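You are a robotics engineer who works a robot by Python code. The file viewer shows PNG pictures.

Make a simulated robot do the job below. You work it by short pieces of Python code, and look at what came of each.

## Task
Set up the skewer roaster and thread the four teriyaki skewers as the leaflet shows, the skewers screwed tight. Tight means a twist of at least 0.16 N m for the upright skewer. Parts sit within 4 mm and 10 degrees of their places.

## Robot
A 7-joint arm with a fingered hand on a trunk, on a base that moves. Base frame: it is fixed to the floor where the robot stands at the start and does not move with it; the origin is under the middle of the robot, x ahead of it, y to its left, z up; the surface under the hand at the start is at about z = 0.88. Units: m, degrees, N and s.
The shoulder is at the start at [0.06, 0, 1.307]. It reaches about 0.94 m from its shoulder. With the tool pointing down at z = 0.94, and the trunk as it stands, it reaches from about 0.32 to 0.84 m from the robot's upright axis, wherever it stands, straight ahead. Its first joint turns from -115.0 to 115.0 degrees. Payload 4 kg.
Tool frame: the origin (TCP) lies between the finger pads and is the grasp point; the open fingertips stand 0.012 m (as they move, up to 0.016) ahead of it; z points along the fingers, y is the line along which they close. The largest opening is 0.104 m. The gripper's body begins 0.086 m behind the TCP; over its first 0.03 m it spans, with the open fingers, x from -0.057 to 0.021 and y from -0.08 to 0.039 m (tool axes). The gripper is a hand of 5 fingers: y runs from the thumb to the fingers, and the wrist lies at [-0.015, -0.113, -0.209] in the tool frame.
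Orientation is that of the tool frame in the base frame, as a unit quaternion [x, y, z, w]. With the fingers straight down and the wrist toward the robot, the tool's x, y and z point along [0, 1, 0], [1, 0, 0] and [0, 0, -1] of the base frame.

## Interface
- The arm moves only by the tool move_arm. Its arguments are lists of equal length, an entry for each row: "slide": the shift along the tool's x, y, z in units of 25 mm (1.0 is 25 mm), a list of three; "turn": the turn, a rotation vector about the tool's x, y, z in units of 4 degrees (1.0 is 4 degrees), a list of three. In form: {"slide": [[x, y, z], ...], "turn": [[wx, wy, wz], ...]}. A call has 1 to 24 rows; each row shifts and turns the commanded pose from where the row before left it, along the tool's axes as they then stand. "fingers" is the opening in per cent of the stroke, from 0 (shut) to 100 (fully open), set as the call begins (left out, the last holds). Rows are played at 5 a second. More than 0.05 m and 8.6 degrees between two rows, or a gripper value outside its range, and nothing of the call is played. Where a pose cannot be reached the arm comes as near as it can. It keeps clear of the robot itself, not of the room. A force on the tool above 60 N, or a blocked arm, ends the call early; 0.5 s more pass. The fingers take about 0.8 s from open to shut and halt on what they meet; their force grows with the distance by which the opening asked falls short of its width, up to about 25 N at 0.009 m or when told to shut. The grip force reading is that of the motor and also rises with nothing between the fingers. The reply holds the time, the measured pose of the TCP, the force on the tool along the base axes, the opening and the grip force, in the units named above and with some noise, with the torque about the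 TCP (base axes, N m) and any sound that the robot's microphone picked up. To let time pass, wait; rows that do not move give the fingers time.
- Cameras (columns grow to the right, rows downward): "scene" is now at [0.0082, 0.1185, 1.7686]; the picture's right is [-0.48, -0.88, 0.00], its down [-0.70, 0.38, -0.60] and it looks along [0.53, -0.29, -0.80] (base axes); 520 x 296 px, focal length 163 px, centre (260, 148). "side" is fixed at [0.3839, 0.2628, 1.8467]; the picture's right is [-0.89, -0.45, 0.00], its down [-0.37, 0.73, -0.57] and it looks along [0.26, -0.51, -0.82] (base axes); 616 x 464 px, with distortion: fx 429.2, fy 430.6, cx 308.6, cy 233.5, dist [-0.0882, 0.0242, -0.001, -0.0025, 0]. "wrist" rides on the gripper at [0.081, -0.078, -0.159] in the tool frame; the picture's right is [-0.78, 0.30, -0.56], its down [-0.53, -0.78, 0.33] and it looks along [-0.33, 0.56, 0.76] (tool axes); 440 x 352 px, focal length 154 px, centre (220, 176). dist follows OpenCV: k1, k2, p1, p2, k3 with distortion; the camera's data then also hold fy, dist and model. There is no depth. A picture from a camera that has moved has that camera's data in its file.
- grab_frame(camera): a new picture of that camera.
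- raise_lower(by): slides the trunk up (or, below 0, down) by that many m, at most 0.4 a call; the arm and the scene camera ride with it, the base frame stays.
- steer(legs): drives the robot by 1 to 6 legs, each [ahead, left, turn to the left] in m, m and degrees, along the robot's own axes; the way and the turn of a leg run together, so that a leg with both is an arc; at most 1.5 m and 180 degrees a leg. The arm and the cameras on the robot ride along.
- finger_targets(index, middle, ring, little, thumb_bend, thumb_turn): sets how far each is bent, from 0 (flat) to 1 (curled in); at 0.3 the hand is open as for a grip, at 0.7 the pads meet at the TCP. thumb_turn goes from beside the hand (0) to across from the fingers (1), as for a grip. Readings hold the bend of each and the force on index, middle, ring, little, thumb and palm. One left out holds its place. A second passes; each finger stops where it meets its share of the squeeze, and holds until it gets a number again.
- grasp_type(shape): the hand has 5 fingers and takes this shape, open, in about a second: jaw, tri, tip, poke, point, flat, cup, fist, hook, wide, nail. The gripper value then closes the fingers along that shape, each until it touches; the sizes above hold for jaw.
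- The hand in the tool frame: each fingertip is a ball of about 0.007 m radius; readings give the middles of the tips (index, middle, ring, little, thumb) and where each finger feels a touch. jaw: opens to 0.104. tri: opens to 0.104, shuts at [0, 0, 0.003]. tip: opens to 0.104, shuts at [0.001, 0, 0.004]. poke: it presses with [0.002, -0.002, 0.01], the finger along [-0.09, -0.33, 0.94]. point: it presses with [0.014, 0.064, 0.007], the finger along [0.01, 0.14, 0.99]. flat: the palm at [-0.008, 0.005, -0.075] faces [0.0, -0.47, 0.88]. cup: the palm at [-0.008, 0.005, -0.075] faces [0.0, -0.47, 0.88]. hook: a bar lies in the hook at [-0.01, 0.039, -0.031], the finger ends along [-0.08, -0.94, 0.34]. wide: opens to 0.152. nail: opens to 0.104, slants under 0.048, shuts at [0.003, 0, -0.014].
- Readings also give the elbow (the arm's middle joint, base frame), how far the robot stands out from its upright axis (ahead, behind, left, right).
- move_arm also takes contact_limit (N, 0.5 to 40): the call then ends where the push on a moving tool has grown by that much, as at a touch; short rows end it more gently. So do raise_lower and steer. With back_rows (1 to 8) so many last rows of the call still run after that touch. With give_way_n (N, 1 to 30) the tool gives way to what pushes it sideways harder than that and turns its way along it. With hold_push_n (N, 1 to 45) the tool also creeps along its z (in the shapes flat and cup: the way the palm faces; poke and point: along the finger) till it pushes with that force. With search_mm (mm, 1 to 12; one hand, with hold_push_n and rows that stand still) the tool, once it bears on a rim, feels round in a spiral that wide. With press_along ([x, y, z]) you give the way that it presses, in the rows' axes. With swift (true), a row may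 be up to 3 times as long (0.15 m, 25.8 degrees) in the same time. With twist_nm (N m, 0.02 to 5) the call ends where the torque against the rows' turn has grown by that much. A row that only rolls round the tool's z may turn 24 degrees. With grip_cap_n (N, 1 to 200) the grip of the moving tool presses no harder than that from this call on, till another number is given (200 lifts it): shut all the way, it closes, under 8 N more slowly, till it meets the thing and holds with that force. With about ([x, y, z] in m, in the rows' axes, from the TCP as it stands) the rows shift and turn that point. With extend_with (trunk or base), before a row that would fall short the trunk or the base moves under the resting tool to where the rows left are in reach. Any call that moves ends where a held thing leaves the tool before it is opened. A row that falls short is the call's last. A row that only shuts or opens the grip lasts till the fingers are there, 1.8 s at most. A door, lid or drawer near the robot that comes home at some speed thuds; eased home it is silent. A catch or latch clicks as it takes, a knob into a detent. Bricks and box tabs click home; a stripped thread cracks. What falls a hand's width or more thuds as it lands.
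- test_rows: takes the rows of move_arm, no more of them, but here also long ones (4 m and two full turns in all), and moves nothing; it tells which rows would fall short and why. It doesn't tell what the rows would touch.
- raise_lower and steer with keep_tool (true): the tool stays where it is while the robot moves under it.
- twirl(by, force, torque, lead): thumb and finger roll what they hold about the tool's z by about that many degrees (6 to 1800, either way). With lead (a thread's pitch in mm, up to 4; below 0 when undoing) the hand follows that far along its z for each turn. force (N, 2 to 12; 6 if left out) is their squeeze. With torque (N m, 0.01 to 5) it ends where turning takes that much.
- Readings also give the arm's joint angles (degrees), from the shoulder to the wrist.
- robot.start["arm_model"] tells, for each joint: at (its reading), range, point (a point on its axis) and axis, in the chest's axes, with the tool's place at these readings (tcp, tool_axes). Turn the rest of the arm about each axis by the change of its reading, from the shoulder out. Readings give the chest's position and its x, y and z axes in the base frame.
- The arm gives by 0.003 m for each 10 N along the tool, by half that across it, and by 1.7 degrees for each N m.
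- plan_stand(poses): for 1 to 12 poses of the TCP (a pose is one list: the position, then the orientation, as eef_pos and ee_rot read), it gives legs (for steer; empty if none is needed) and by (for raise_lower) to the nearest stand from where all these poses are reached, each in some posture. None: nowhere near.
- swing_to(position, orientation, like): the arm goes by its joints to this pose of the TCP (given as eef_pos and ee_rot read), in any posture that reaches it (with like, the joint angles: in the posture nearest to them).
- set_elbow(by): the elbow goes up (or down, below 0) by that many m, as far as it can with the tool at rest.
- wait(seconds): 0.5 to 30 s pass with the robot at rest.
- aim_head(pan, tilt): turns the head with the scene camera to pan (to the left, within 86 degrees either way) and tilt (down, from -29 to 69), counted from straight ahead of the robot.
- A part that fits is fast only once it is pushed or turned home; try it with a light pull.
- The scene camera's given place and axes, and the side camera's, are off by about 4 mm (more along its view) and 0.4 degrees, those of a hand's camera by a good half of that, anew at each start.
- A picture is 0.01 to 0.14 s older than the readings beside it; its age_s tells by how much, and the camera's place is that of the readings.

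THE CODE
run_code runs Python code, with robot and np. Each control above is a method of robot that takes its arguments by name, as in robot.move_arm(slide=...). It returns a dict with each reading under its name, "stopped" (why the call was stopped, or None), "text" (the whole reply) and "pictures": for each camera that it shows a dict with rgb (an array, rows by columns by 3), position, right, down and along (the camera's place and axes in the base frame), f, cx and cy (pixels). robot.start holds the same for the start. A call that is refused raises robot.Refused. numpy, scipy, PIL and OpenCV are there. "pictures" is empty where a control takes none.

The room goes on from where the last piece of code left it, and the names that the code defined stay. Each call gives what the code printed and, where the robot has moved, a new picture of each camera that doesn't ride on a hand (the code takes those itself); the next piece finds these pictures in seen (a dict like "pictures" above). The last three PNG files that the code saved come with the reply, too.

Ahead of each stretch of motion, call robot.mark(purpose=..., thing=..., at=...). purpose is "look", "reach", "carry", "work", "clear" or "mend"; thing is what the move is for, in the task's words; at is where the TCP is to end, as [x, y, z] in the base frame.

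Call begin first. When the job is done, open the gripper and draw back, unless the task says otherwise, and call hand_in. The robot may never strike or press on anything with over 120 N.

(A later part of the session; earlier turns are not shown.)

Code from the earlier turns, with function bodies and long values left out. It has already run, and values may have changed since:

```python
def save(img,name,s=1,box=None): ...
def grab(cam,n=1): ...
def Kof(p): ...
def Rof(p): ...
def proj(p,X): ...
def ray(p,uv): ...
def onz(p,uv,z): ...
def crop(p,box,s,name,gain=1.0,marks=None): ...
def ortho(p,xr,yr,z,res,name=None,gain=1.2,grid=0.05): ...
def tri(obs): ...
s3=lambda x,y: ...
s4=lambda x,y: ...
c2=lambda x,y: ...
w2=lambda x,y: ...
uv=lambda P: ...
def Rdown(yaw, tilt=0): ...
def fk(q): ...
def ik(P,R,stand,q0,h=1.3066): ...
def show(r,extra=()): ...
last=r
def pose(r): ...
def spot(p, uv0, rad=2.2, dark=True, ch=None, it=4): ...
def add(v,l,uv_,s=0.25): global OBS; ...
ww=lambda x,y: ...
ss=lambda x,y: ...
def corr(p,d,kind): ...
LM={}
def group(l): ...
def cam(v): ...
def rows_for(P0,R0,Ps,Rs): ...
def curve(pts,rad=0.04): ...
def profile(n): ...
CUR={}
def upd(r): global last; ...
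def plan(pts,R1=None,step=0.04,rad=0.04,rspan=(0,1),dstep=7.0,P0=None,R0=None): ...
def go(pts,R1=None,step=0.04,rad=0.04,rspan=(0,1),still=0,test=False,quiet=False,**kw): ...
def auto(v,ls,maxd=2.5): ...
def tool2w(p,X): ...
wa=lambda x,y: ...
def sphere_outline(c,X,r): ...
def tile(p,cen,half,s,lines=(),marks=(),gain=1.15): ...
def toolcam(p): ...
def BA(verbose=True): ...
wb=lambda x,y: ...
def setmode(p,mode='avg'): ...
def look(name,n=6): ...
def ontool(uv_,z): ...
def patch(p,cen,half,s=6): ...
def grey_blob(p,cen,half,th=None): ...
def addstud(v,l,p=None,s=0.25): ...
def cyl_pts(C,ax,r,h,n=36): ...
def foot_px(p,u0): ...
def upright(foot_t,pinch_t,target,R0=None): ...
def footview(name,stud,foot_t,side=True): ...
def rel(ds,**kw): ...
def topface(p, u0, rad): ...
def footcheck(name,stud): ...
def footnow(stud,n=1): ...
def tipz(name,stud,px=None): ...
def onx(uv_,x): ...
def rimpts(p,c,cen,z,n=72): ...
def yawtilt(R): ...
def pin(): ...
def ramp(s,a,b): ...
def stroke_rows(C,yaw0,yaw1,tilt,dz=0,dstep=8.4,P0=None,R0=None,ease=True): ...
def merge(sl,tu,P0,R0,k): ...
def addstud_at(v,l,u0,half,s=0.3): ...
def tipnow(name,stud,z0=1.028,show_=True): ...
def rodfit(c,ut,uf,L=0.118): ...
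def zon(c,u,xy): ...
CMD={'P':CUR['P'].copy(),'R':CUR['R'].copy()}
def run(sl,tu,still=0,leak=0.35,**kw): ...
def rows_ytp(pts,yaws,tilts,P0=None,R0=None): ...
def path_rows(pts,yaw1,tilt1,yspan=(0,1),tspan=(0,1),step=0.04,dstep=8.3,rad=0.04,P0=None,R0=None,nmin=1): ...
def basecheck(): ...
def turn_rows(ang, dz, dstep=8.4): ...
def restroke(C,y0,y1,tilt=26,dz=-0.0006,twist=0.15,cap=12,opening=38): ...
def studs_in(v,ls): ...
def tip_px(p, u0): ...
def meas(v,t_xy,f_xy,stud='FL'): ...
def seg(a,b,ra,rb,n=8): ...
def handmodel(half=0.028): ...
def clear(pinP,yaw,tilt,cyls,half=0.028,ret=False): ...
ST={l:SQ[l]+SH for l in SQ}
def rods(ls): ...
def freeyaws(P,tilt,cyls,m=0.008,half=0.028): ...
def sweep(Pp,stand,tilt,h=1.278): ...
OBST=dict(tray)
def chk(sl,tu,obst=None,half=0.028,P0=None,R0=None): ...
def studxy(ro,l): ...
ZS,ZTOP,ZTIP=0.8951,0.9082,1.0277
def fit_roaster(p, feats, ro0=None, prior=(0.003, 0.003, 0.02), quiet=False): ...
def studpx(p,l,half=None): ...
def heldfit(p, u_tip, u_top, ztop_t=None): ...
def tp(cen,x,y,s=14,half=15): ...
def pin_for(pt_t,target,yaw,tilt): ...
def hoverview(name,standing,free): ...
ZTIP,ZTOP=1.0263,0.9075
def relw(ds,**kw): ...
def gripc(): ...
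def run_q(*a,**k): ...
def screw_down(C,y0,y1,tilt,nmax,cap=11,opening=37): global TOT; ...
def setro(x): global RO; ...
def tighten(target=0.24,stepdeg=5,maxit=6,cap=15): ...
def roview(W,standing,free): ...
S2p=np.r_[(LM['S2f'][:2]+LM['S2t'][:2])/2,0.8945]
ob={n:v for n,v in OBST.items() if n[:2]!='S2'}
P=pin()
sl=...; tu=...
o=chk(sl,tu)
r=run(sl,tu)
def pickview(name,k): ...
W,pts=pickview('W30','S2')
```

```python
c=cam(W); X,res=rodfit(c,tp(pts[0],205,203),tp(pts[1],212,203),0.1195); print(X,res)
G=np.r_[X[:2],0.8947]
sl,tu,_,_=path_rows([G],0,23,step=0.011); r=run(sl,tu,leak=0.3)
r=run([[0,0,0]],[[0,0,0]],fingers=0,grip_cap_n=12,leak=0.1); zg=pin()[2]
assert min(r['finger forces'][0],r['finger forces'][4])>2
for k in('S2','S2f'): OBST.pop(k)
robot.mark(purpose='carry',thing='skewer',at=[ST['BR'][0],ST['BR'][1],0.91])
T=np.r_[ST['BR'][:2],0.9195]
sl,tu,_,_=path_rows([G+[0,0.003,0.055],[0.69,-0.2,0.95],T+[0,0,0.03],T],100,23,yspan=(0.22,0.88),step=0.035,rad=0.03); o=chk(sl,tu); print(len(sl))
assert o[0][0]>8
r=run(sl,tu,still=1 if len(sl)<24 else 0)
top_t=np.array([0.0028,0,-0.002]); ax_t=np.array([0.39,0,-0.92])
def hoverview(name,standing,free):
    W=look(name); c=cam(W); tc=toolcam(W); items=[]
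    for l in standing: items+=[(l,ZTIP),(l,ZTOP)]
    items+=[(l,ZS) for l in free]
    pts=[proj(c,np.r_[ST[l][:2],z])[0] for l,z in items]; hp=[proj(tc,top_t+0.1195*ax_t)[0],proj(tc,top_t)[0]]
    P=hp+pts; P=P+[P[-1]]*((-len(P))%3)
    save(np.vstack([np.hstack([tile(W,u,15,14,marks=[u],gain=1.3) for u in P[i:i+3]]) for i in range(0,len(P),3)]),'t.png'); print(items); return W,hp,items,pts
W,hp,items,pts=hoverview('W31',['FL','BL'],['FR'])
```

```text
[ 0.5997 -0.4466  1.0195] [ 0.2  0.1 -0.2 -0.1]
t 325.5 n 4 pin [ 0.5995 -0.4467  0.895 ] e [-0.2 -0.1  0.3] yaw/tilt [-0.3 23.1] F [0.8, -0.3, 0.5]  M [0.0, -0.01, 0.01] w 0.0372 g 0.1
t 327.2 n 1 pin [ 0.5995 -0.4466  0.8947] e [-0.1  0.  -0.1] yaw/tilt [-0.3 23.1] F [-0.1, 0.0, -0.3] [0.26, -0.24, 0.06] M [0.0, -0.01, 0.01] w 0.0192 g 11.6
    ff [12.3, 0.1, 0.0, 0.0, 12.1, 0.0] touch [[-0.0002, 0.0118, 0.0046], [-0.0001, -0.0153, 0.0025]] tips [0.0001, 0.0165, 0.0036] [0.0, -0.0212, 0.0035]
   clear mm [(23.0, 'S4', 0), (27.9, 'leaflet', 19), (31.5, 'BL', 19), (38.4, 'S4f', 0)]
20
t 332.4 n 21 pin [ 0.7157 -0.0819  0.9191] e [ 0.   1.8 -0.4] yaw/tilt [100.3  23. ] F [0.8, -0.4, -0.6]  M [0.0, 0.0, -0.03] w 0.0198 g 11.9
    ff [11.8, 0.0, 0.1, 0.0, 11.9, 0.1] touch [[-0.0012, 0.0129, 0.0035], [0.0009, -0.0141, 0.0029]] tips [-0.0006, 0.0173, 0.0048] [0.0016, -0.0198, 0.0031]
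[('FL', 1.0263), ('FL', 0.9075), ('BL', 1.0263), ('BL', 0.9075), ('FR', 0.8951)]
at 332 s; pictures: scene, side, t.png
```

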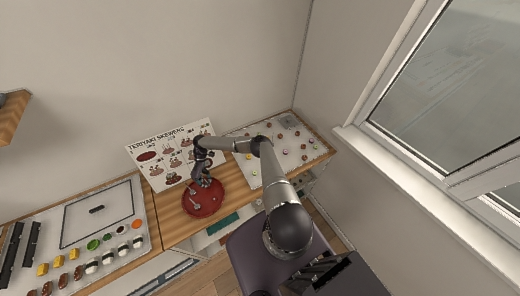

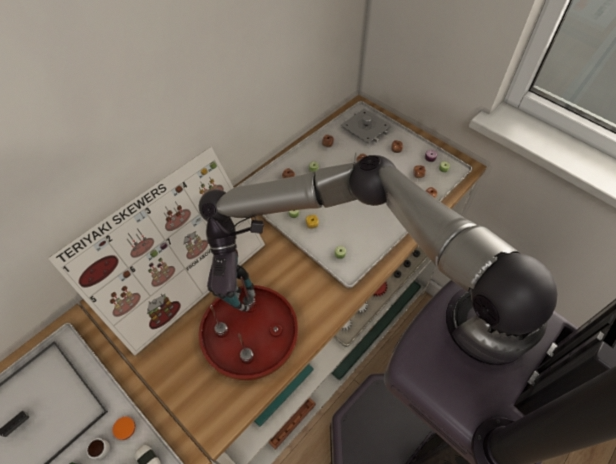

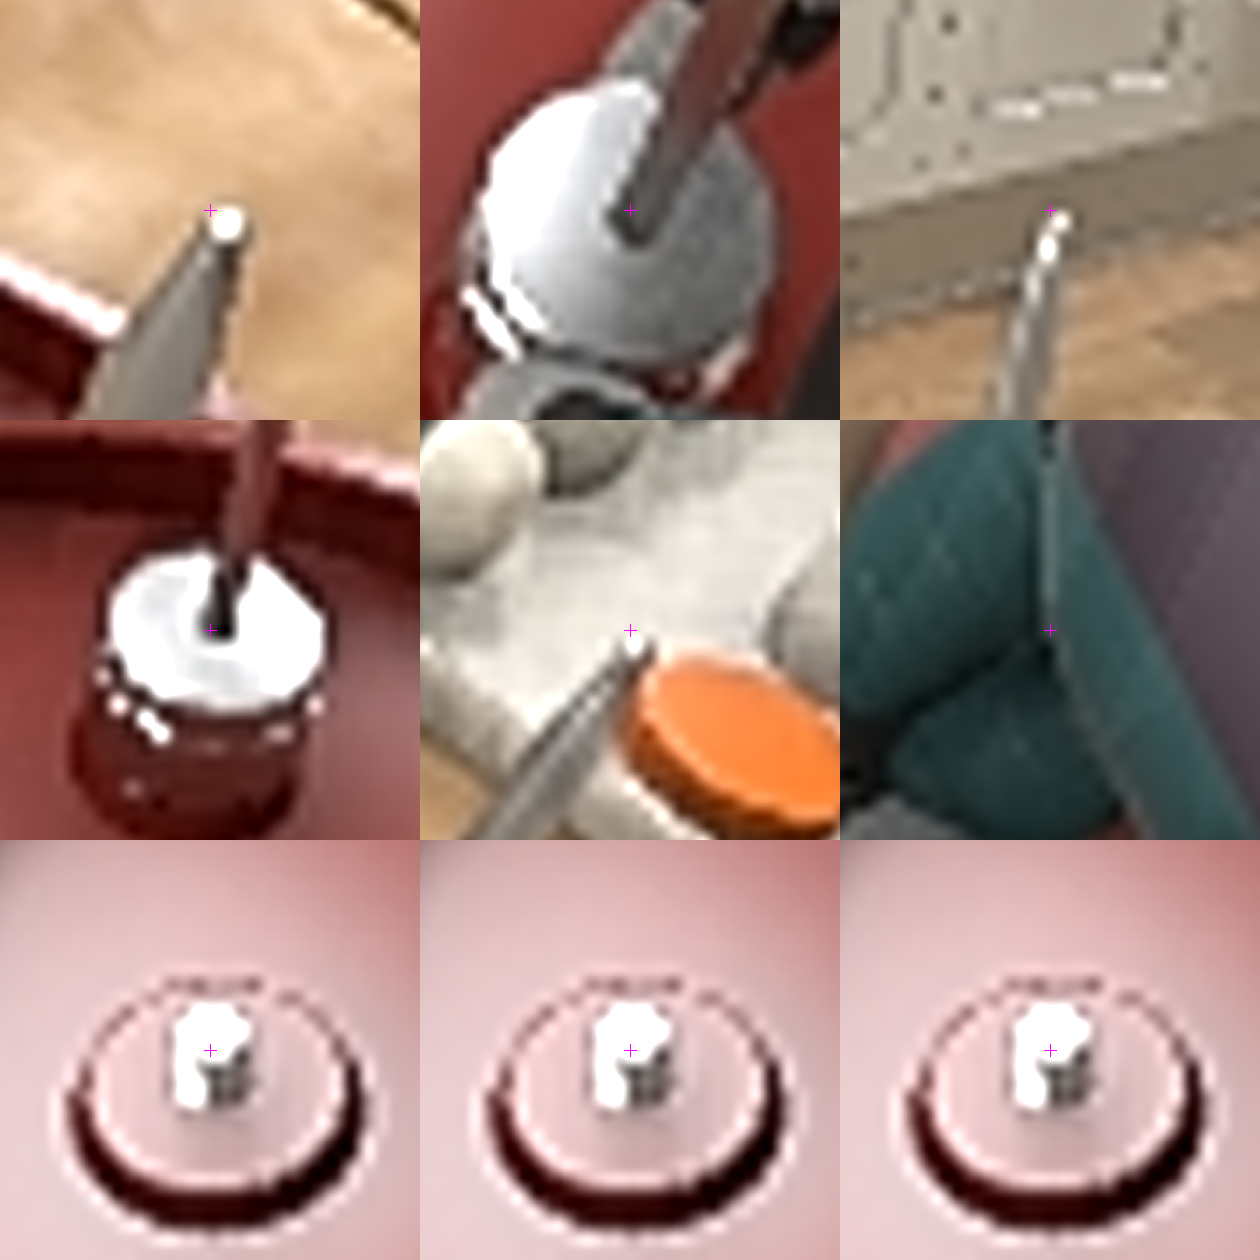

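```python
feats=[('FL',ZTIP,tp(pts[0],222,208),0.5),('FL',ZTOP,tp(pts[1],216,212),0.3),('BL',ZTIP,tp(pts[2],222,216),0.5),('FR',ZS,tp(pts[4],212,214),0.3)]
x=fit_roaster(W,feats); setro(x)
GH=0.9-zg; top_t,ax_t=heldfit(W,tp(hp[0],233,203),tp(hp[1],211,222)); bot_t=top_t-0.017*ax_t
bw=tool2w(W,bot_t)[0]; d=np.r_[ST['BR'][:2]-bw[:2],0]; print(bw,d)
assert np.linalg.norm(d)<0.005 and (W['R']@ax_t)[2]>0.998
r=relw([d+[0,0,-0.002]]+[[0,0,-0.0015]]*9,contact_limit=3.0,leak=0.3)
print('foot bottom',CUR['P']+CUR['R']@bot_t)
```

```text
roaster [ 0.6869 -0.0277 -0.3071  0.0004] deg -17.59 res [-0.4  0.4 -0.1  0.2  0.1 -0.1  0.2 -0.3  0.2 -0.2 -0.2  0.5]
top [ 0.002  -0.0006 -0.0012] axis [ 0.3861  0.0247 -0.9221] world axis [0.0014 0.0235 0.9997] res [-0.1  0.   0.  -0.   0.1  0.3 -0.2]
[ 0.716  -0.0829  0.907 ] [ 0.0003 -0.0013  0.    ]
t 334.7 n 10 pin [ 0.7148 -0.0827  0.9076] e [-1.1  1.7  3.8] yaw/tilt [100.3  23. ] F [1.8, 2.0, 0.3]  M [0.06, 0.01, 0.01] w 0.0199 g 12.0
    ff [13.4, 0.0, 0.1, 0.0, 11.2, 0.0] touch [[-0.0004, 0.0125, 0.0037], [0.0002, -0.0137, 0.0033]] tips [-0.0006, 0.0173, 0.0048] [0.0002, -0.0183, 0.0028]
    STOP stopped in row 9: the force on the tool changed by as much as was asked; the commanded pose now lies on the ro
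foot bottom [ 0.7151 -0.0837  0.8955]
at 335 s; pictures: scene, side
```

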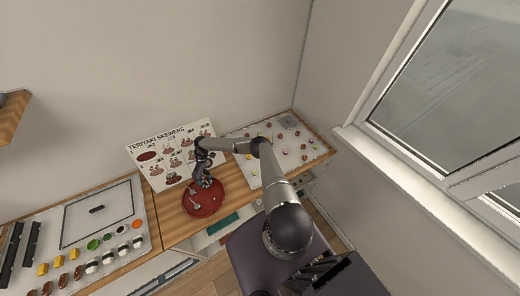

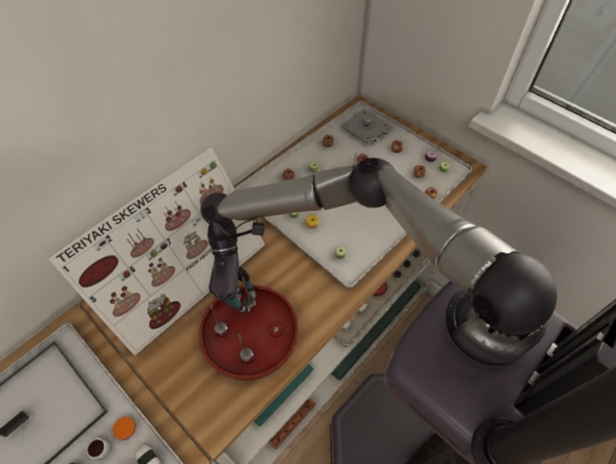

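```python
robot.mark(purpose='work',thing='skewer',at=[ST['BR'][0],ST['BR'][1],0.903])
sl,tu=turn_rows(-175,-0.0009); o=chk(sl,tu); assert o[0][0]>12
print(robot.test_rows(slide=sl,turn=tu)['text'][:100])
r=run(sl,tu,twist_nm=0.12); TOT=175; print(r['elbow'],r['joint angles'])
C=np.r_[ST['BR'][:2],0.9035]
if not r['stopped']: r,seated=screw_down(C,100,-75,23,3)
```

```text
clear mm [(23.5, 'leaflet', 0), (30.1, 'FL', 21), (30.4, 'BL', 0), (31.4, 'BLf', 2)]
every row is in reach
fingertips at the last pose, as now bent (base frame): [[0.719, -0.101, 0.907]
t 340.1 n 22 pin [ 0.716  -0.0832  0.9075] e [ 0.8 -0.   0.7] yaw/tilt [-75.   23.4] F [3.1, 1.7, -0.6]  M [0.03, -0.02, 0.02] w 0.0193 g 12.1
    ff [11.4, 0.0, 0.1, 0.0, 10.6, 0.0] touch [[0.0002, 0.0134, 0.0038], [0.001, -0.015, 0.0029]] tips [-0.0006, 0.0173, 0.0048] [0.0013, -0.0192, 0.0032]
[0.5622, -0.0999, 1.4315] [-21.4, 68.1, 16.7, 106.4, 67.8, -54.0, 18.6]
t 352.1 tot 350 g1 [ 0.7152 -0.0846  0.9037] [-0.55, 0.99, -0.01] g2 [ 0.7161 -0.0843  0.9019] F [2.9, 1.2, 2.5] Mz 0.02 ff 10.4 10.5 elbow z 1.4079
t 364.1 tot 525 g1 [ 0.7159 -0.0837  0.9029] [-0.59, 1.54, 0.24] g2 [ 0.7157 -0.0821  0.9021] F [-0.4, 0.1, 1.1] Mz 0.05 ff 5.5 5.6 elbow z 1.4175
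t 375.8 tot 700 g1 [ 0.7144 -0.0847  0.9022] [-0.68, 1.19, 0.12] g2 [ 0.7189 -0.0837  0.9013] F [6.1, 0.6, -0.1] Mz 0.01 ff 11.0 9.8 elbow z 1.4222
at 376 s; pictures: scene, side
```

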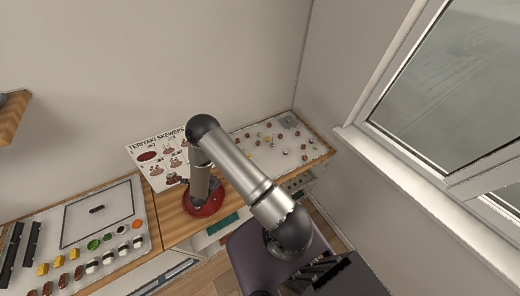

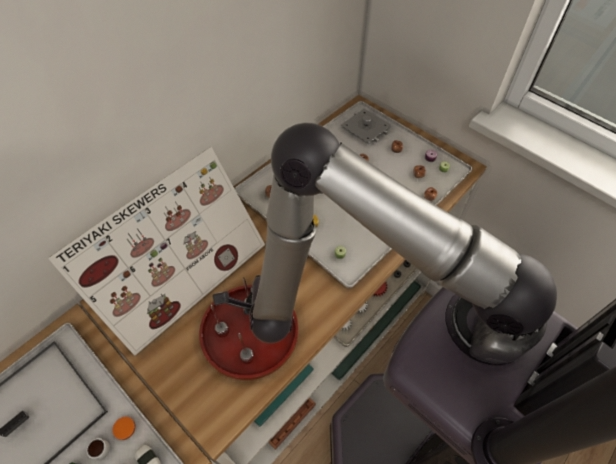

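```python
print(last['touch'],last['fingertips'][0],last['fingertips'][4],C)
W=look('W32'); tc=toolcam(W); print('foot top in tool',onz(tc,spot(W,(214.5,204),3),-0.004))
c=cam(W); P=[proj(c,np.r_[ST[l][:2],z])[0] for l,z in(('BR',1.0295),('BR',0.910),('BL',ZTOP),('BL',ZTIP))]
save(np.hstack([tile(W,u,15,11,marks=[u],gain=1.3) for u in P]),'t.png')
```

```text
[[-0.0002, 0.0131, 0.0046], None, None, None, [0.0006, -0.0138, 0.0022]] [0.0011, 0.0171, 0.0034] [0.0021, -0.0192, 0.0036] [ 0.7162 -0.0839  0.9019]
foot top in tool [[ 0.0016 -0.0005 -0.004 ]]
at 376 s; pictures: t.png
```

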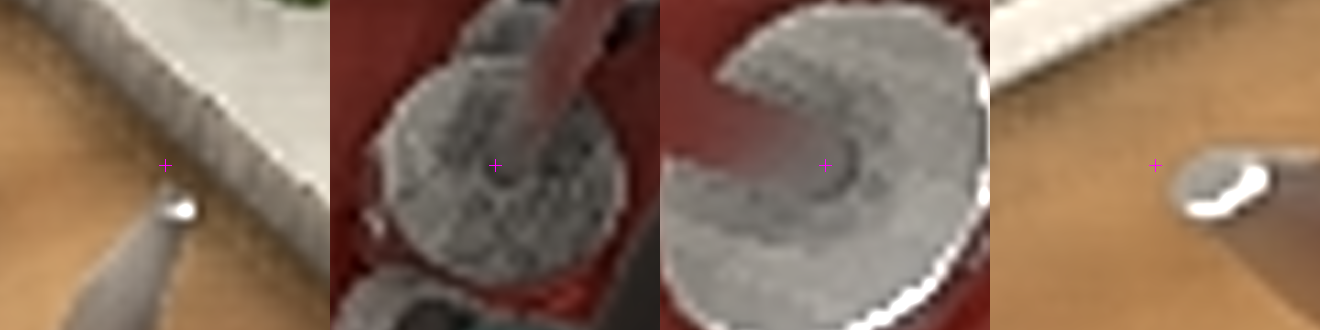

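```python
def screw_down(C,y0,y1,tilt,nmax,cap=9,opening=37):
    global TOT
    for i in range(nmax):
        C[2]=max(0.8995,0.9038-TOT/360*0.0012)
        yn=yawtilt(CMD['R'])[0]
        sl,tu,_,_=stroke_rows(C,yn,y0,tilt,dstep=13)
        r=run_q([[0,0,0]]+sl,[[0,0,0]]+tu,fingers=opening,swift=True,leak=0.15)
        if r['stopped'] or r.get('touch'): print('touch in return',r.get('touch')); return r,False
        r=run_q([[0,0,0]],[[0,0,0]],fingers=0,grip_cap_n=cap,leak=0.1); g1=gripc(); f1=r.get('mean force')
        t=r.get('touch') or [None]*5
        if r['stopped'] or t[0] is None or t[4] is None or abs(t[0][0]+t[4][0])/2>0.003: print('grip?',r['finger forces'],r.get('touch')); return r,False
        sl,tu=turn_rows(y1-y0,(y1-y0)/360*0.0012)
        r=run_q(sl,tu,twist_nm=0.11); TOT+=(y0-yawtilt(CUR['R'])[0])%360; g2=gripc()
        t=r.get('touch') or [None]*5
        C[:2]=0.6*C[:2]+0.2*(g1[:2]+g2[:2])
        print('t',r['time_s'],'tot',round(TOT),'g1',g1.round(4),f1,'g2',g2.round(4),'F',r['ft_force'],'Mz',r['moment'][2],'ff',r['finger forces'][0],r['finger forces'][4],'tx',t[0] and t[0][0],t[4] and t[4][0])
        if r['stopped']: return r,True
        if t[0] is None or t[4] is None: print('lost'); return r,False
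    return r,False
C[:2]=[0.7156,-0.0838]
r,seated=screw_down(C,100,-75,23,4)
```

```text
t 387.9 tot 875 g1 [ 0.7122 -0.087   0.9025] [-0.02, 0.73, 0.15] g2 [ 0.7133 -0.0846  0.9024] F [0.8, 2.3, 0.3] Mz 0.0 ff 6.9 9.6 tx 0.0012 -0.0005
t 399.4 tot 1050 g1 [ 0.7157 -0.0858  0.902 ] [0.16, 0.08, 0.07] g2 [ 0.7138 -0.0843  0.9013] F [2.9, 1.0, 1.1] Mz 0.03 ff 7.8 8.5 tx -0.0002 0.0009
t 411.4 tot 1225 g1 [ 0.7137 -0.0861  0.9014] [-0.21, 0.52, -0.08] g2 [ 0.7156 -0.0854  0.8991] F [3.9, 0.8, 0.0] Mz 0.02 ff 7.3 6.6 tx -0.0002 0.0011
t 423.3 tot 1400 g1 [ 0.7126 -0.0841  0.8988] [-0.49, -0.03, 0.08] g2 [ 0.716  -0.087   0.9002] F [4.6, 0.7, 0.4] Mz 0.04 ff 8.4 7.2 tx 0.0007 0.0008
at 423 s; pictures: scene, side
```

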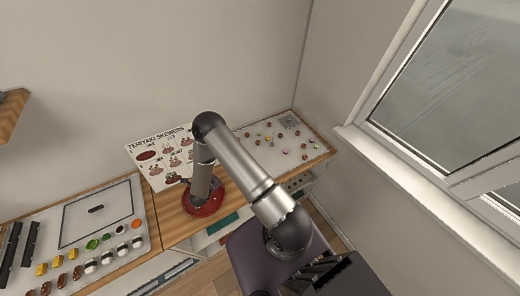

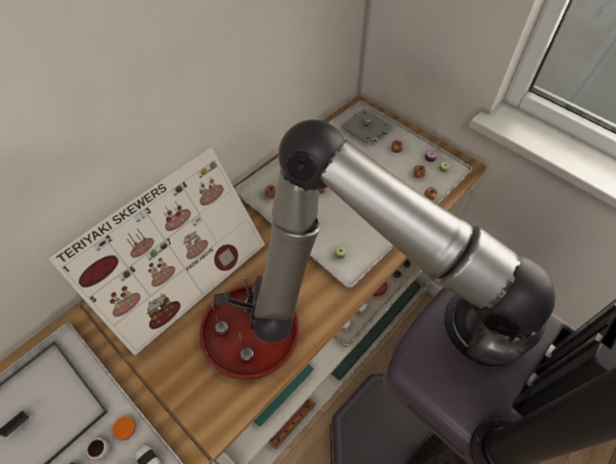

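```python
C[2]=0.9000
sl,tu,_,_=stroke_rows(C,yawtilt(CMD['R'])[0],55,23,dstep=13)
r=run([[0,0,0]]+sl,[[0,0,0]]+tu,fingers=37,swift=True,leak=0.15)
W=look('W33'); items,pts=roview(W,['BR','FL','BL'],['FR'])
```

```text
t 427.7 n 12 pin [ 0.7122 -0.0866  0.9007] e [-2.3 -1.3  0.7] yaw/tilt [55.1 22.9] F [0.3, 0.4, -0.5]  M [0.01, -0.02, 0.02] w 0.0372 g 0.0
[('BR', 1.0263), ('BR', 0.9075), ('FL', 1.0263), ('FL', 0.9075), ('BL', 1.0263), ('BL', 0.9075), ('FR', 0.8951)]
at 428 s; pictures: scene, side, t.png
```

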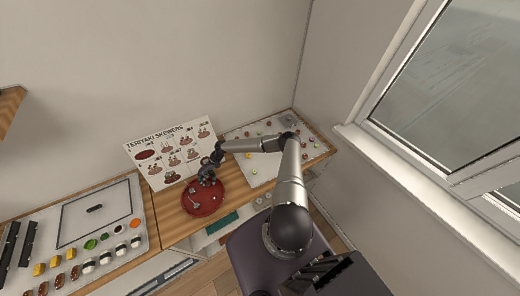

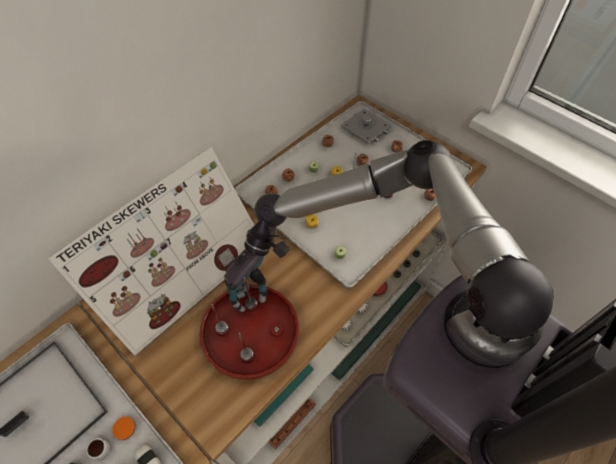

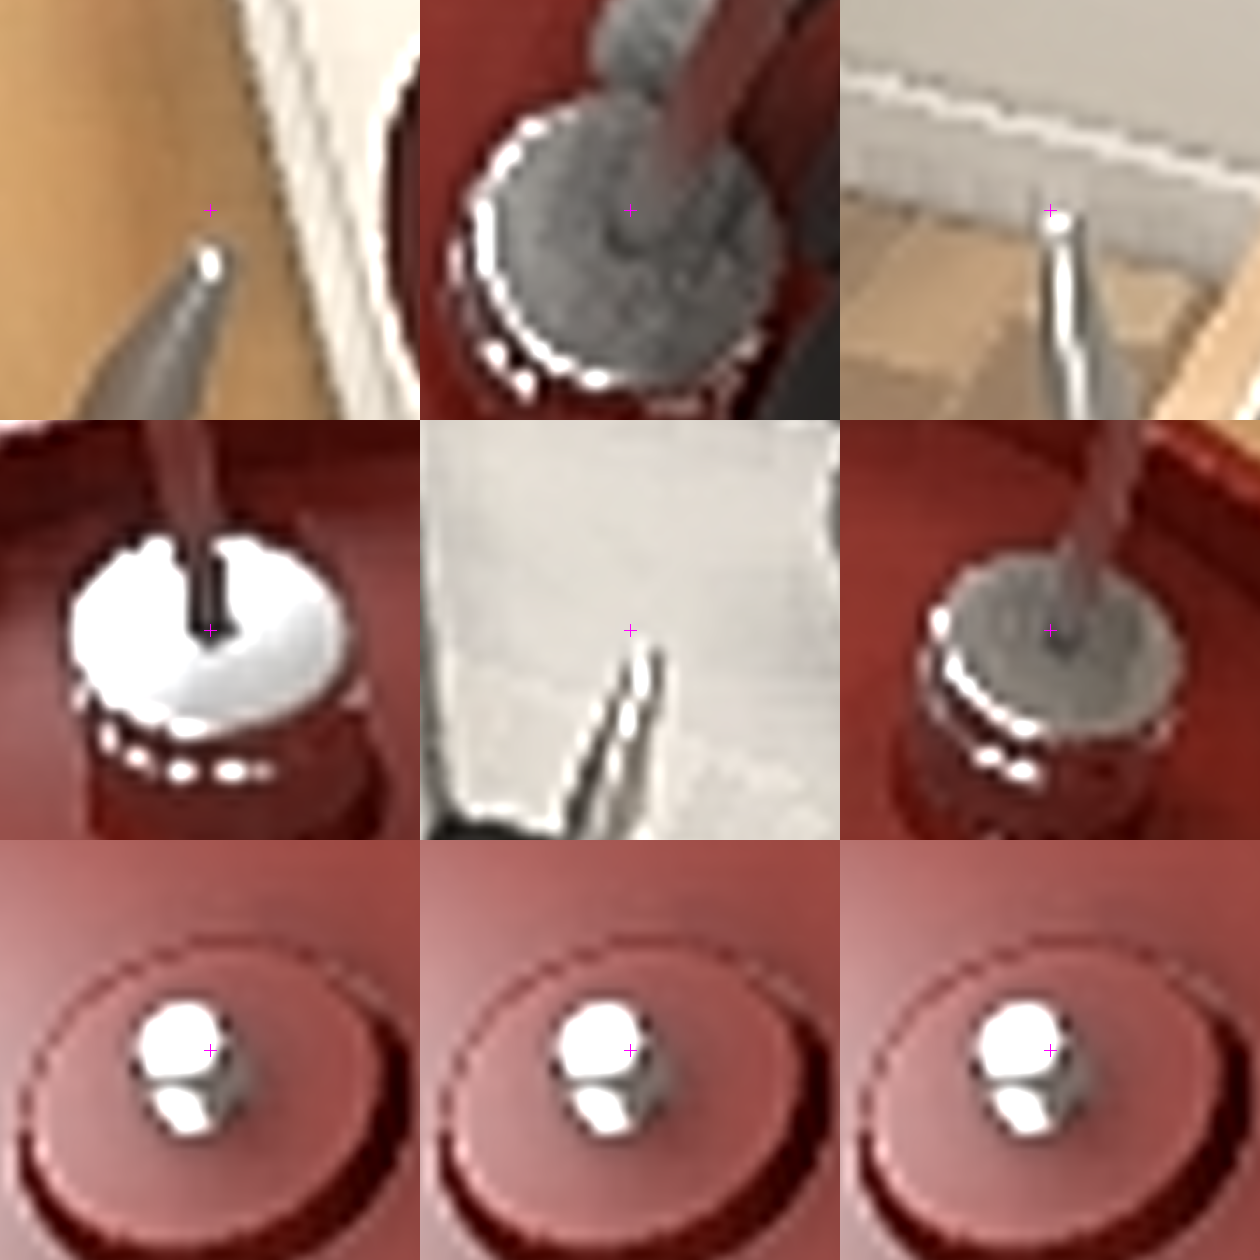

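```python
feats=[('BR',ZTIP,tp(pts[0],219,240),0.6),('BR',ZTOP,tp(pts[1],210,238),0.3),('FL',ZTIP,tp(pts[2],218,207),0.5),('FL',ZTOP,tp(pts[3],208,216),0.3),('BL',ZTIP,tp(pts[4],228,218),0.5),('BL',ZTOP,tp(pts[5],222,224),0.3),('FR',ZS,tp(pts[6],192,228),0.4)]
x=fit_roaster(W,feats,prior=(0.01,0.01,0.1)); setro(x)
def centre_and_grip(stud,cap=22):
    C=np.r_[ST[stud][:2],0.9003]; d=C-pin(); R=CUR['R']; h=np.cross(R[:,1],[0,0,-1.]); print('off h,y,z mm',round(d@h*1000,1),round(d@R[:,1]*1000,1),round(d[2]*1000,1))
    if abs(d@h)>0.0012 or abs(d@R[:,1])>0.003 or abs(d[2])>0.002: relw([d],leak=0.3); d=C-pin(); print('now',round(d@h*1000,1),round(d@R[:,1]*1000,1),round(d[2]*1000,1))
    r=run([[0,0,0]],[[0,0,0]],fingers=0,grip_cap_n=cap,leak=0)
    t=r['touch']; assert abs(t[0][0]+t[4][0])/2<0.0022
centre_and_grip('BR')
sl,tu=turn_rows(-65,-0.0002); r=run(sl,tu,twist_nm=0.15,leak=0)
```

```text
roaster [ 0.6864 -0.03   -0.3193  0.0008] deg -18.29 res [ 0.   0.1 -0.6 -0.1 -0.9 -0.2  1.2  0.5  0.2  0.  -0.9  0.5  1.1 -0.4 -0.1 -0.2 -0.1  1.2]
off h,y,z mm -2.5 1.4 -0.4
t 428.3 n 1 pin [ 0.7153 -0.0866  0.8996] e [-1.7 -0.8 -0. ] yaw/tilt [55.1 22.9] F [0.1, 0.4, -0.2]  M [0.0, 0.01, -0.01] w 0.0372 g 0.0
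now 0.0 -0.4 0.7
t 430.0 n 1 pin [ 0.7154 -0.0862  0.8993] e [-1.1 -0.2 -0.3] yaw/tilt [55.1 22.9] F [0.0, 0.1, 0.7] [-0.25, -0.12, 0.03] M [0.04, -0.03, 0.01] w 0.0193 g 22.4
    ff [20.5, 0.1, 0.1, 0.1, 21.1, 0.0] touch [[-0.0001, 0.0128, 0.005], [0.0012, -0.0139, 0.0029]] tips [0.0003, 0.0171, 0.0034] [0.001, -0.0187, 0.0026]
t 432.3 n 9 pin [ 0.7144 -0.0881  0.9013] e [-2.1 -1.6  1.8] yaw/tilt [ 0.1 23.7] F [-1.1, -5.1, 0.8]  M [-0.03, -0.03, -0.02] w 0.0207 g 21.8
    ff [18.5, 0.0, 0.1, 0.0, 19.5, 0.1] touch [[0.003, 0.0138, 0.0038], [0.0011, -0.0141, 0.0033]] tips [0.0024, 0.0165, 0.0032] [-0.0014, -0.0193, 0.0036]
    STOP stopped in row 9: the torque grew by the amount asked; the commanded pose is now the measured one
at 432 s; pictures: scene, side
```

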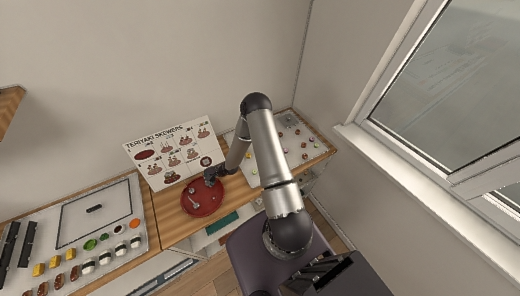

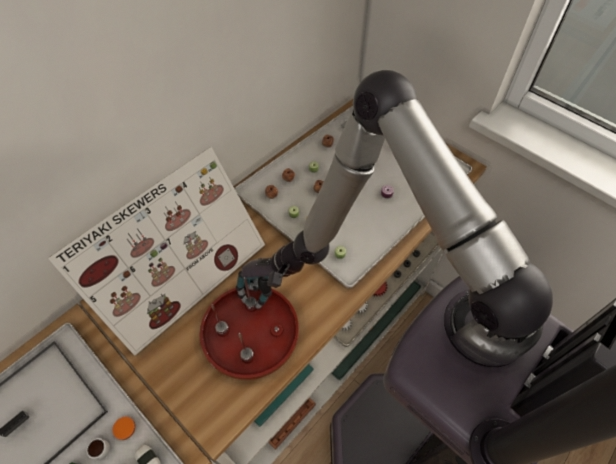

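```python
def tighten(target=0.24,stepdeg=6,maxit=8,cap=22,ymin=-70):
    for i in range(maxit):
        if yawtilt(CUR['R'])[0]-stepdeg<ymin: print('range'); break
        t=last['touch']; ft=last['fingertips']; h=np.cross(CUR['R'][:,1],[0,0,-1.]); Fh=np.dot(last['ft_force'],h)
        tx=(t[0][0]+t[4][0])/2
        # step toward the foot when it is off the pads' line and pushes the hand away
        dh=np.clip(tx*0.8,-0.0015,0.0015) if (abs(tx)>0.001 and tx*Fh<0 and abs(Fh)>2) else 0
        sl,tu=turn_rows(-stepdeg,0,dstep=3.1); sl[0]=(np.array(sl[0])+CMD['R'].T@(h*dh)/0.025).tolist()
        r=run(sl,tu,twist_nm=max(0.12,target+0.08-max(last['moment'][2],0)),grip_cap_n=cap,leak=0)
        t=r.get('touch') or [None]*5
        if t[0] is None or t[4] is None or abs(t[0][0]+t[4][0])/2>0.0026 or np.hypot(*r['ft_force'][:2])>7.5: print('drift'); break
        if r['moment'][2]>=target: break
    return r
r=tighten()
```

```text
t 433.1 n 2 pin [ 0.7154 -0.0871  0.9006] e [ 1.1 -0.4 -0.7] yaw/tilt [-5.4 23.5] F [-0.4, -6.4, -0.5]  M [-0.05, 0.03, 0.1] w 0.0207 g 22.1
    ff [19.3, 0.0, 0.0, 0.1, 21.5, 0.1] touch [[0.0038, 0.0139, 0.0042], [-0.0013, -0.0141, 0.0025]] tips [0.0029, 0.0166, 0.0042] [-0.0031, -0.0178, 0.0024]
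t 434.3 n 2 pin [ 0.7154 -0.087   0.9009] e [ 0.9 -1.3 -0.4] yaw/tilt [-11.6  23.6] F [-0.3, -6.2, 0.7]  M [-0.01, -0.07, 0.21] w 0.0197 g 22.3
    ff [20.6, 0.0, 0.0, 0.0, 22.7, 0.0] touch [[0.0007, 0.0125, 0.0038], [0.0007, -0.0138, 0.0033]] tips [0.0012, 0.0168, 0.0037] [-0.0022, -0.017, 0.0019]
t 435.4 n 2 pin [ 0.7154 -0.0852  0.9011] e [ 0.8  0.6 -0.2] yaw/tilt [-17.3  23.7] F [-1.0, -4.1, 0.3]  M [-0.02, -0.08, 0.25] w 0.0196 g 22.1
    ff [20.7, 0.1, 0.0, 0.1, 21.4, 0.0] touch [[-0.001, 0.0142, 0.0038], [0.0051, -0.0146, 0.0033]] tips [0.0012, 0.0168, 0.0037] [0.0047, -0.0181, 0.0024]
at 435 s; pictures: scene, side
```

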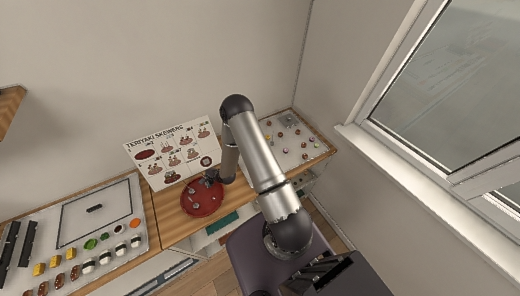

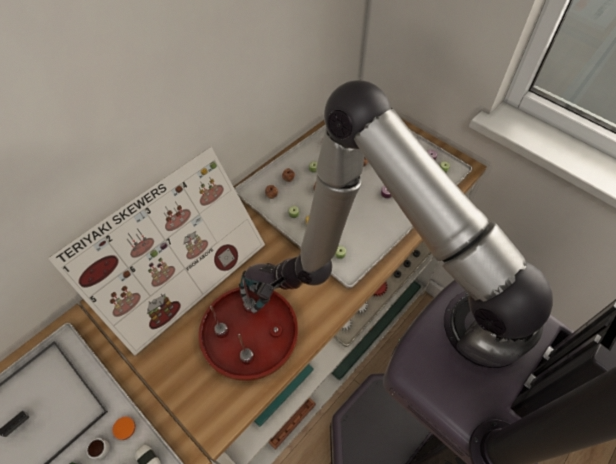

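```python
robot.mark(purpose='clear',thing='skewer',at=[0.714,-0.095,0.96])
r=run([[0,0,0]],[[0,0,0]],fingers=37,leak=0.3)
W=look('W34'); items,pts=roview(W,['BR','BL','FL'],['FR'])
OBST.update(rods(['FL','BL','BR']))
S4p=np.r_[(LM['S4f'][:2]+LM['S4t'][:2])/2,0.8947]
ob={n:v for n,v in OBST.items() if n[:2]!='S4'}
for y in(-40,-50,-55,-60,-65,-70,-80,-90): print(y,clear(S4p,y,23,ob,0.026))
```

```text
t 437.3 n 1 pin [ 0.7156 -0.0849  0.9011] e [ 1.   0.9 -0.2] yaw/tilt [-17.4  23.7] F [0.3, -0.3, 1.1] [0.32, -0.24, -0.05] M [-0.01, -0.03, 0.01] w 0.0385 g 0.1
[('BR', 1.0263), ('BR', 0.9075), ('BL', 1.0263), ('BL', 0.9075), ('FL', 1.0263), ('FL', 0.9075), ('FR', 0.8951)]
-40 (np.float64(0.00613586367174882), 'P2')
-50 (np.float64(0.011026337919281514), 'P2')
-55 (np.float64(0.013477108982510913), 'P2')
-60 (np.float64(0.015777508401451482), 'P2')
-65 (np.float64(0.01792333477493169), 'P2')
-70 (np.float64(0.020129365505292162), 'P2')
-80 (np.float64(0.024630425537672036), 'P2')
-90 (np.float64(0.025903277169725167), 'O1')
at 437 s; pictures: scene, side, t.png
```

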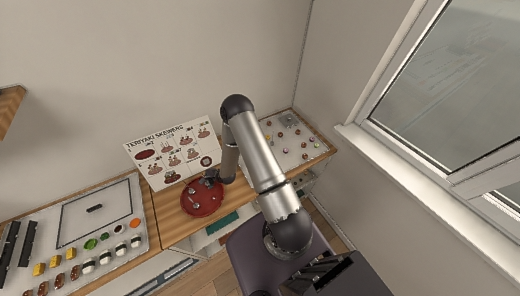

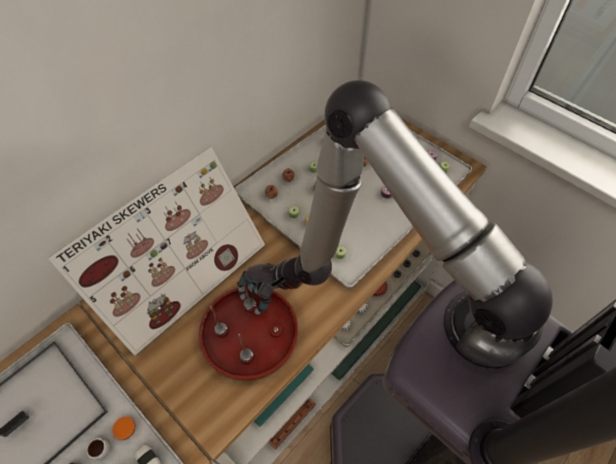

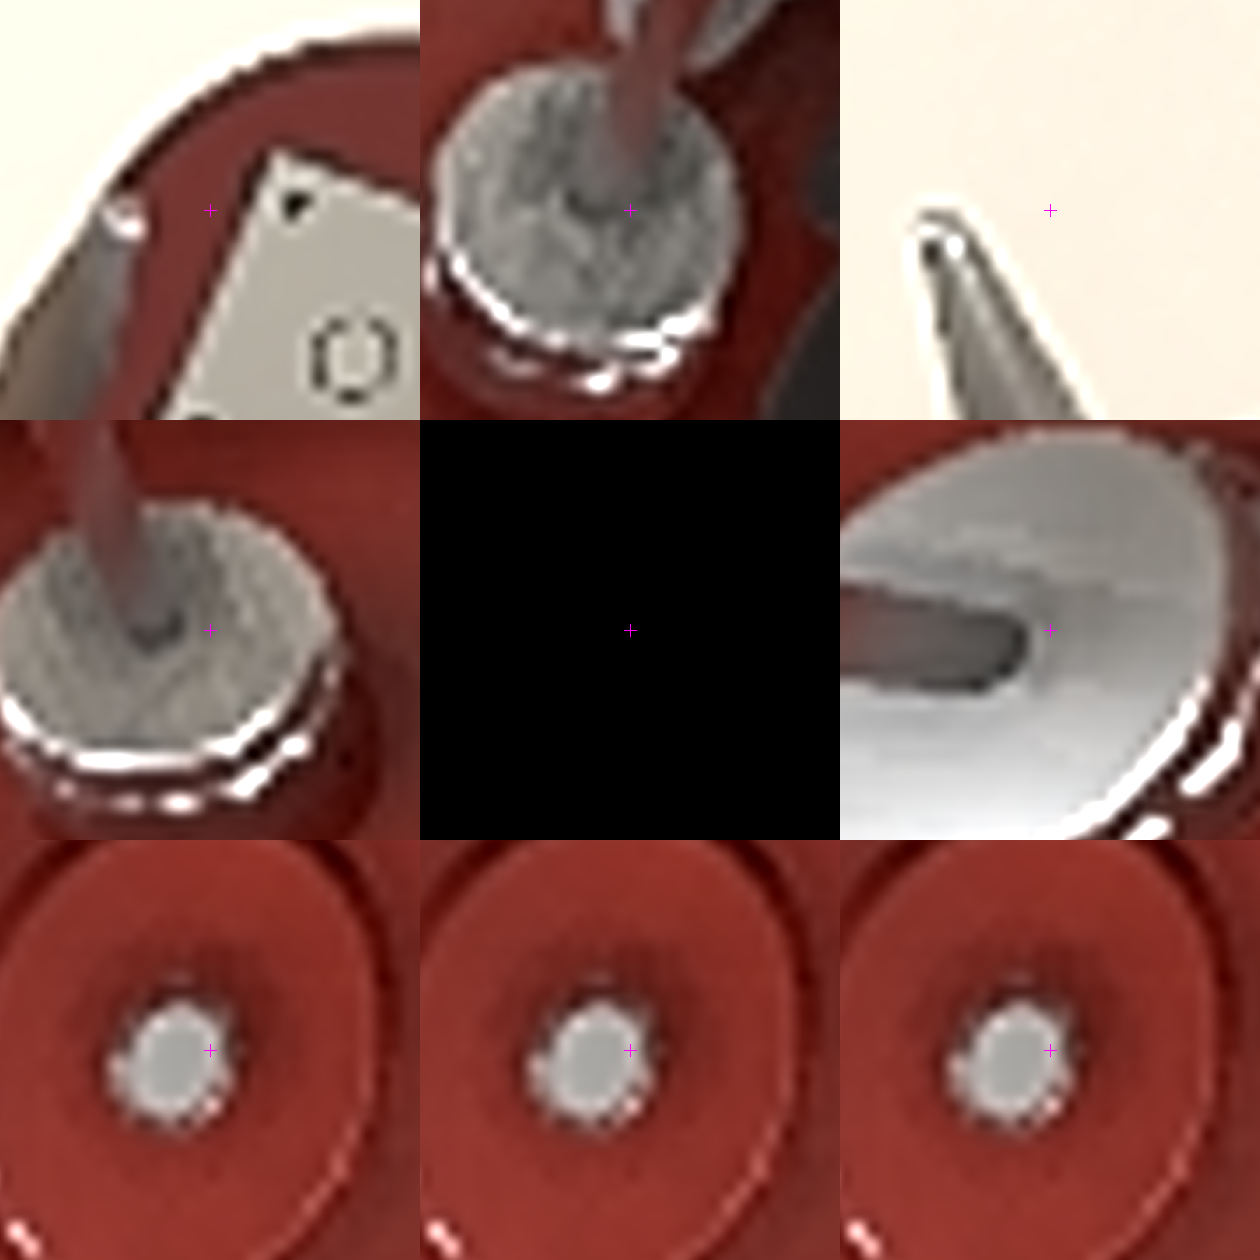

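```python
feats=[('BR',ZTIP,tp(pts[0],128,198),0.6),('BR',ZTOP,tp(pts[1],170,202),0.3),('BL',ZTIP,tp(pts[2],95,215),0.6),('BL',ZTOP,tp(pts[3],157,212),0.4),('FL',ZTOP,tp(pts[5],145,233),0.8),('FR',ZS,tp(pts[6],172,218),0.4)]
x=fit_roaster(W,feats,prior=(0.01,0.01,0.1)); setro(x); print({l:ST[l][:2] for l in ST})
robot.mark(purpose='reach',thing='skewer',at=[S4p[0],S4p[1],0.897])
P=pin()
sl,tu,_,_=path_rows([P+[-0.002,-0.006,0.045],[0.68,-0.22,1.06],np.r_[S4p[:2],1.06],np.r_[S4p[:2],0.922]],-65,23,yspan=(0.25,0.75),step=0.042); o=chk(sl,tu)
assert o[0][0]>1.5
r=run(sl,tu); print(r['elbow'])
W,pts=pickview('W35','S4')
```

```text
roaster [ 0.6858 -0.0268 -0.3058 -0.0002] deg -17.52 res [-0.4 -0.1 -0.3  1.  -0.  -1.1  0.3  0.8  0.6  0.1  0.2 -0.5 -0.1  0.3  0.1 -0.2]
{'FL': array([0.6564, 0.0297]), 'FR': array([ 0.6293, -0.0562]), 'BL': array([0.7422, 0.0026]), 'BR': array([ 0.7151, -0.0833])}
   clear mm [(4.8, 'BRf', 0), (8.7, 'S4', 17), (11.6, 'BR', 0), (17.7, 'S4f', 17)]
t 442.2 n 18 pin [ 0.6537 -0.5534  0.9225] e [4.  4.1 0.5] yaw/tilt [-64.7  23.3] F [-0.9, -0.8, 0.5]  M [0.01, 0.01, 0.03] w 0.0381 g 0.0
[0.388, -0.4075, 1.427]
at 442 s; pictures: scene, side, t.png
```

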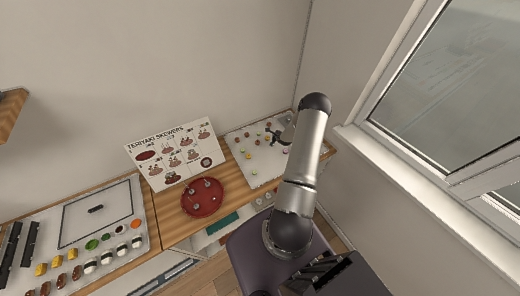

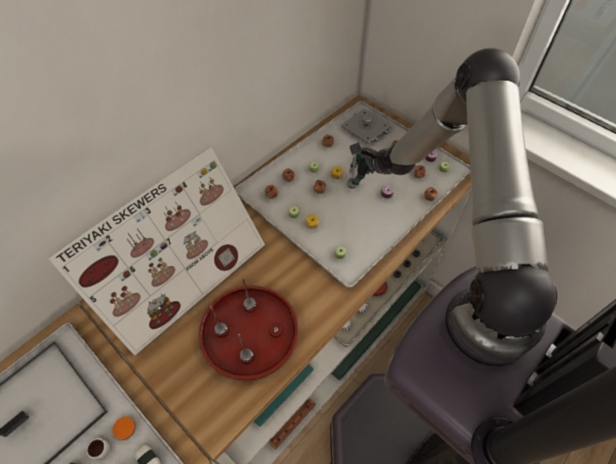

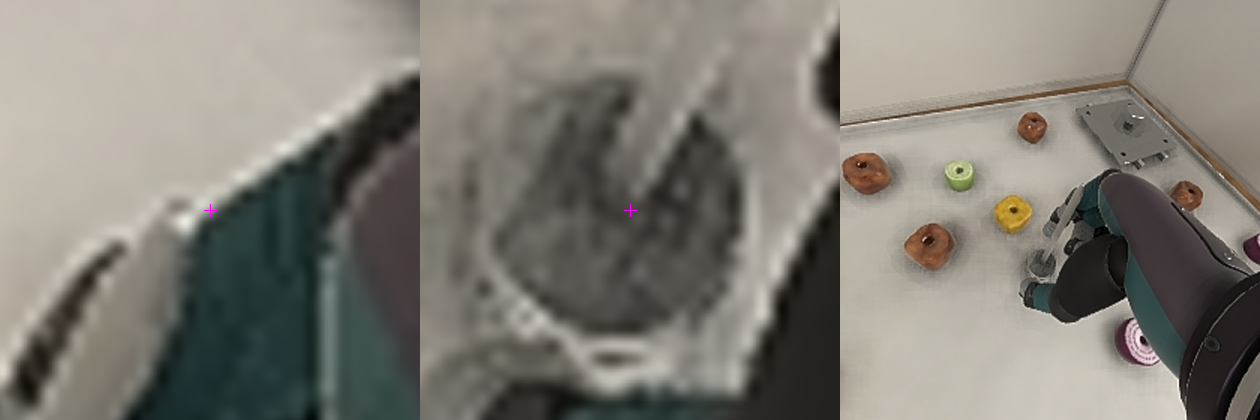

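```python
c=cam(W); X,res=rodfit(c,tp(pts[0],190,203),tp(pts[1],198,205),0.1195); print(X,res)
auto('W35',['L3','P2','C2','C3','C5','H0','H2','H3'],3); auto('W30',['L1','L2','P1','C1','C2','L3','O1'],3)
crop(W,(225,90,325,160),13,'w2.png',1.3,marks=proj(c,[LM['H%d'%i] for i in range(4)]))
```

```text
[-71535.2223 234678.5215 517895.7898] [-44.2  85.3  22.1 -42.6]
L3 [-1.05 -1.18] ; P2 [-1.19 -1.2 ] ; C2 [-2.5  -1.09] ; C3 [-3.17 -0.45] SKIP; C5 [-1.12 -0.8 ] ; H0 [-0.33 -2.32] ; H2 [ 0.26 -0.95] ; H3 [-0.56 -1.83] ; 
L1 [1.56 0.87] ; L2 [ 0.39 -0.18] ; P1 [ 0.65 -0.1 ] ; C1 [ 0.42 -0.72] ; C2 [ 0.67 -0.45] ; L3 [1.19 0.32] ; O1 [-0.21 -0.69] ;
at 442 s; pictures: w2.png
```

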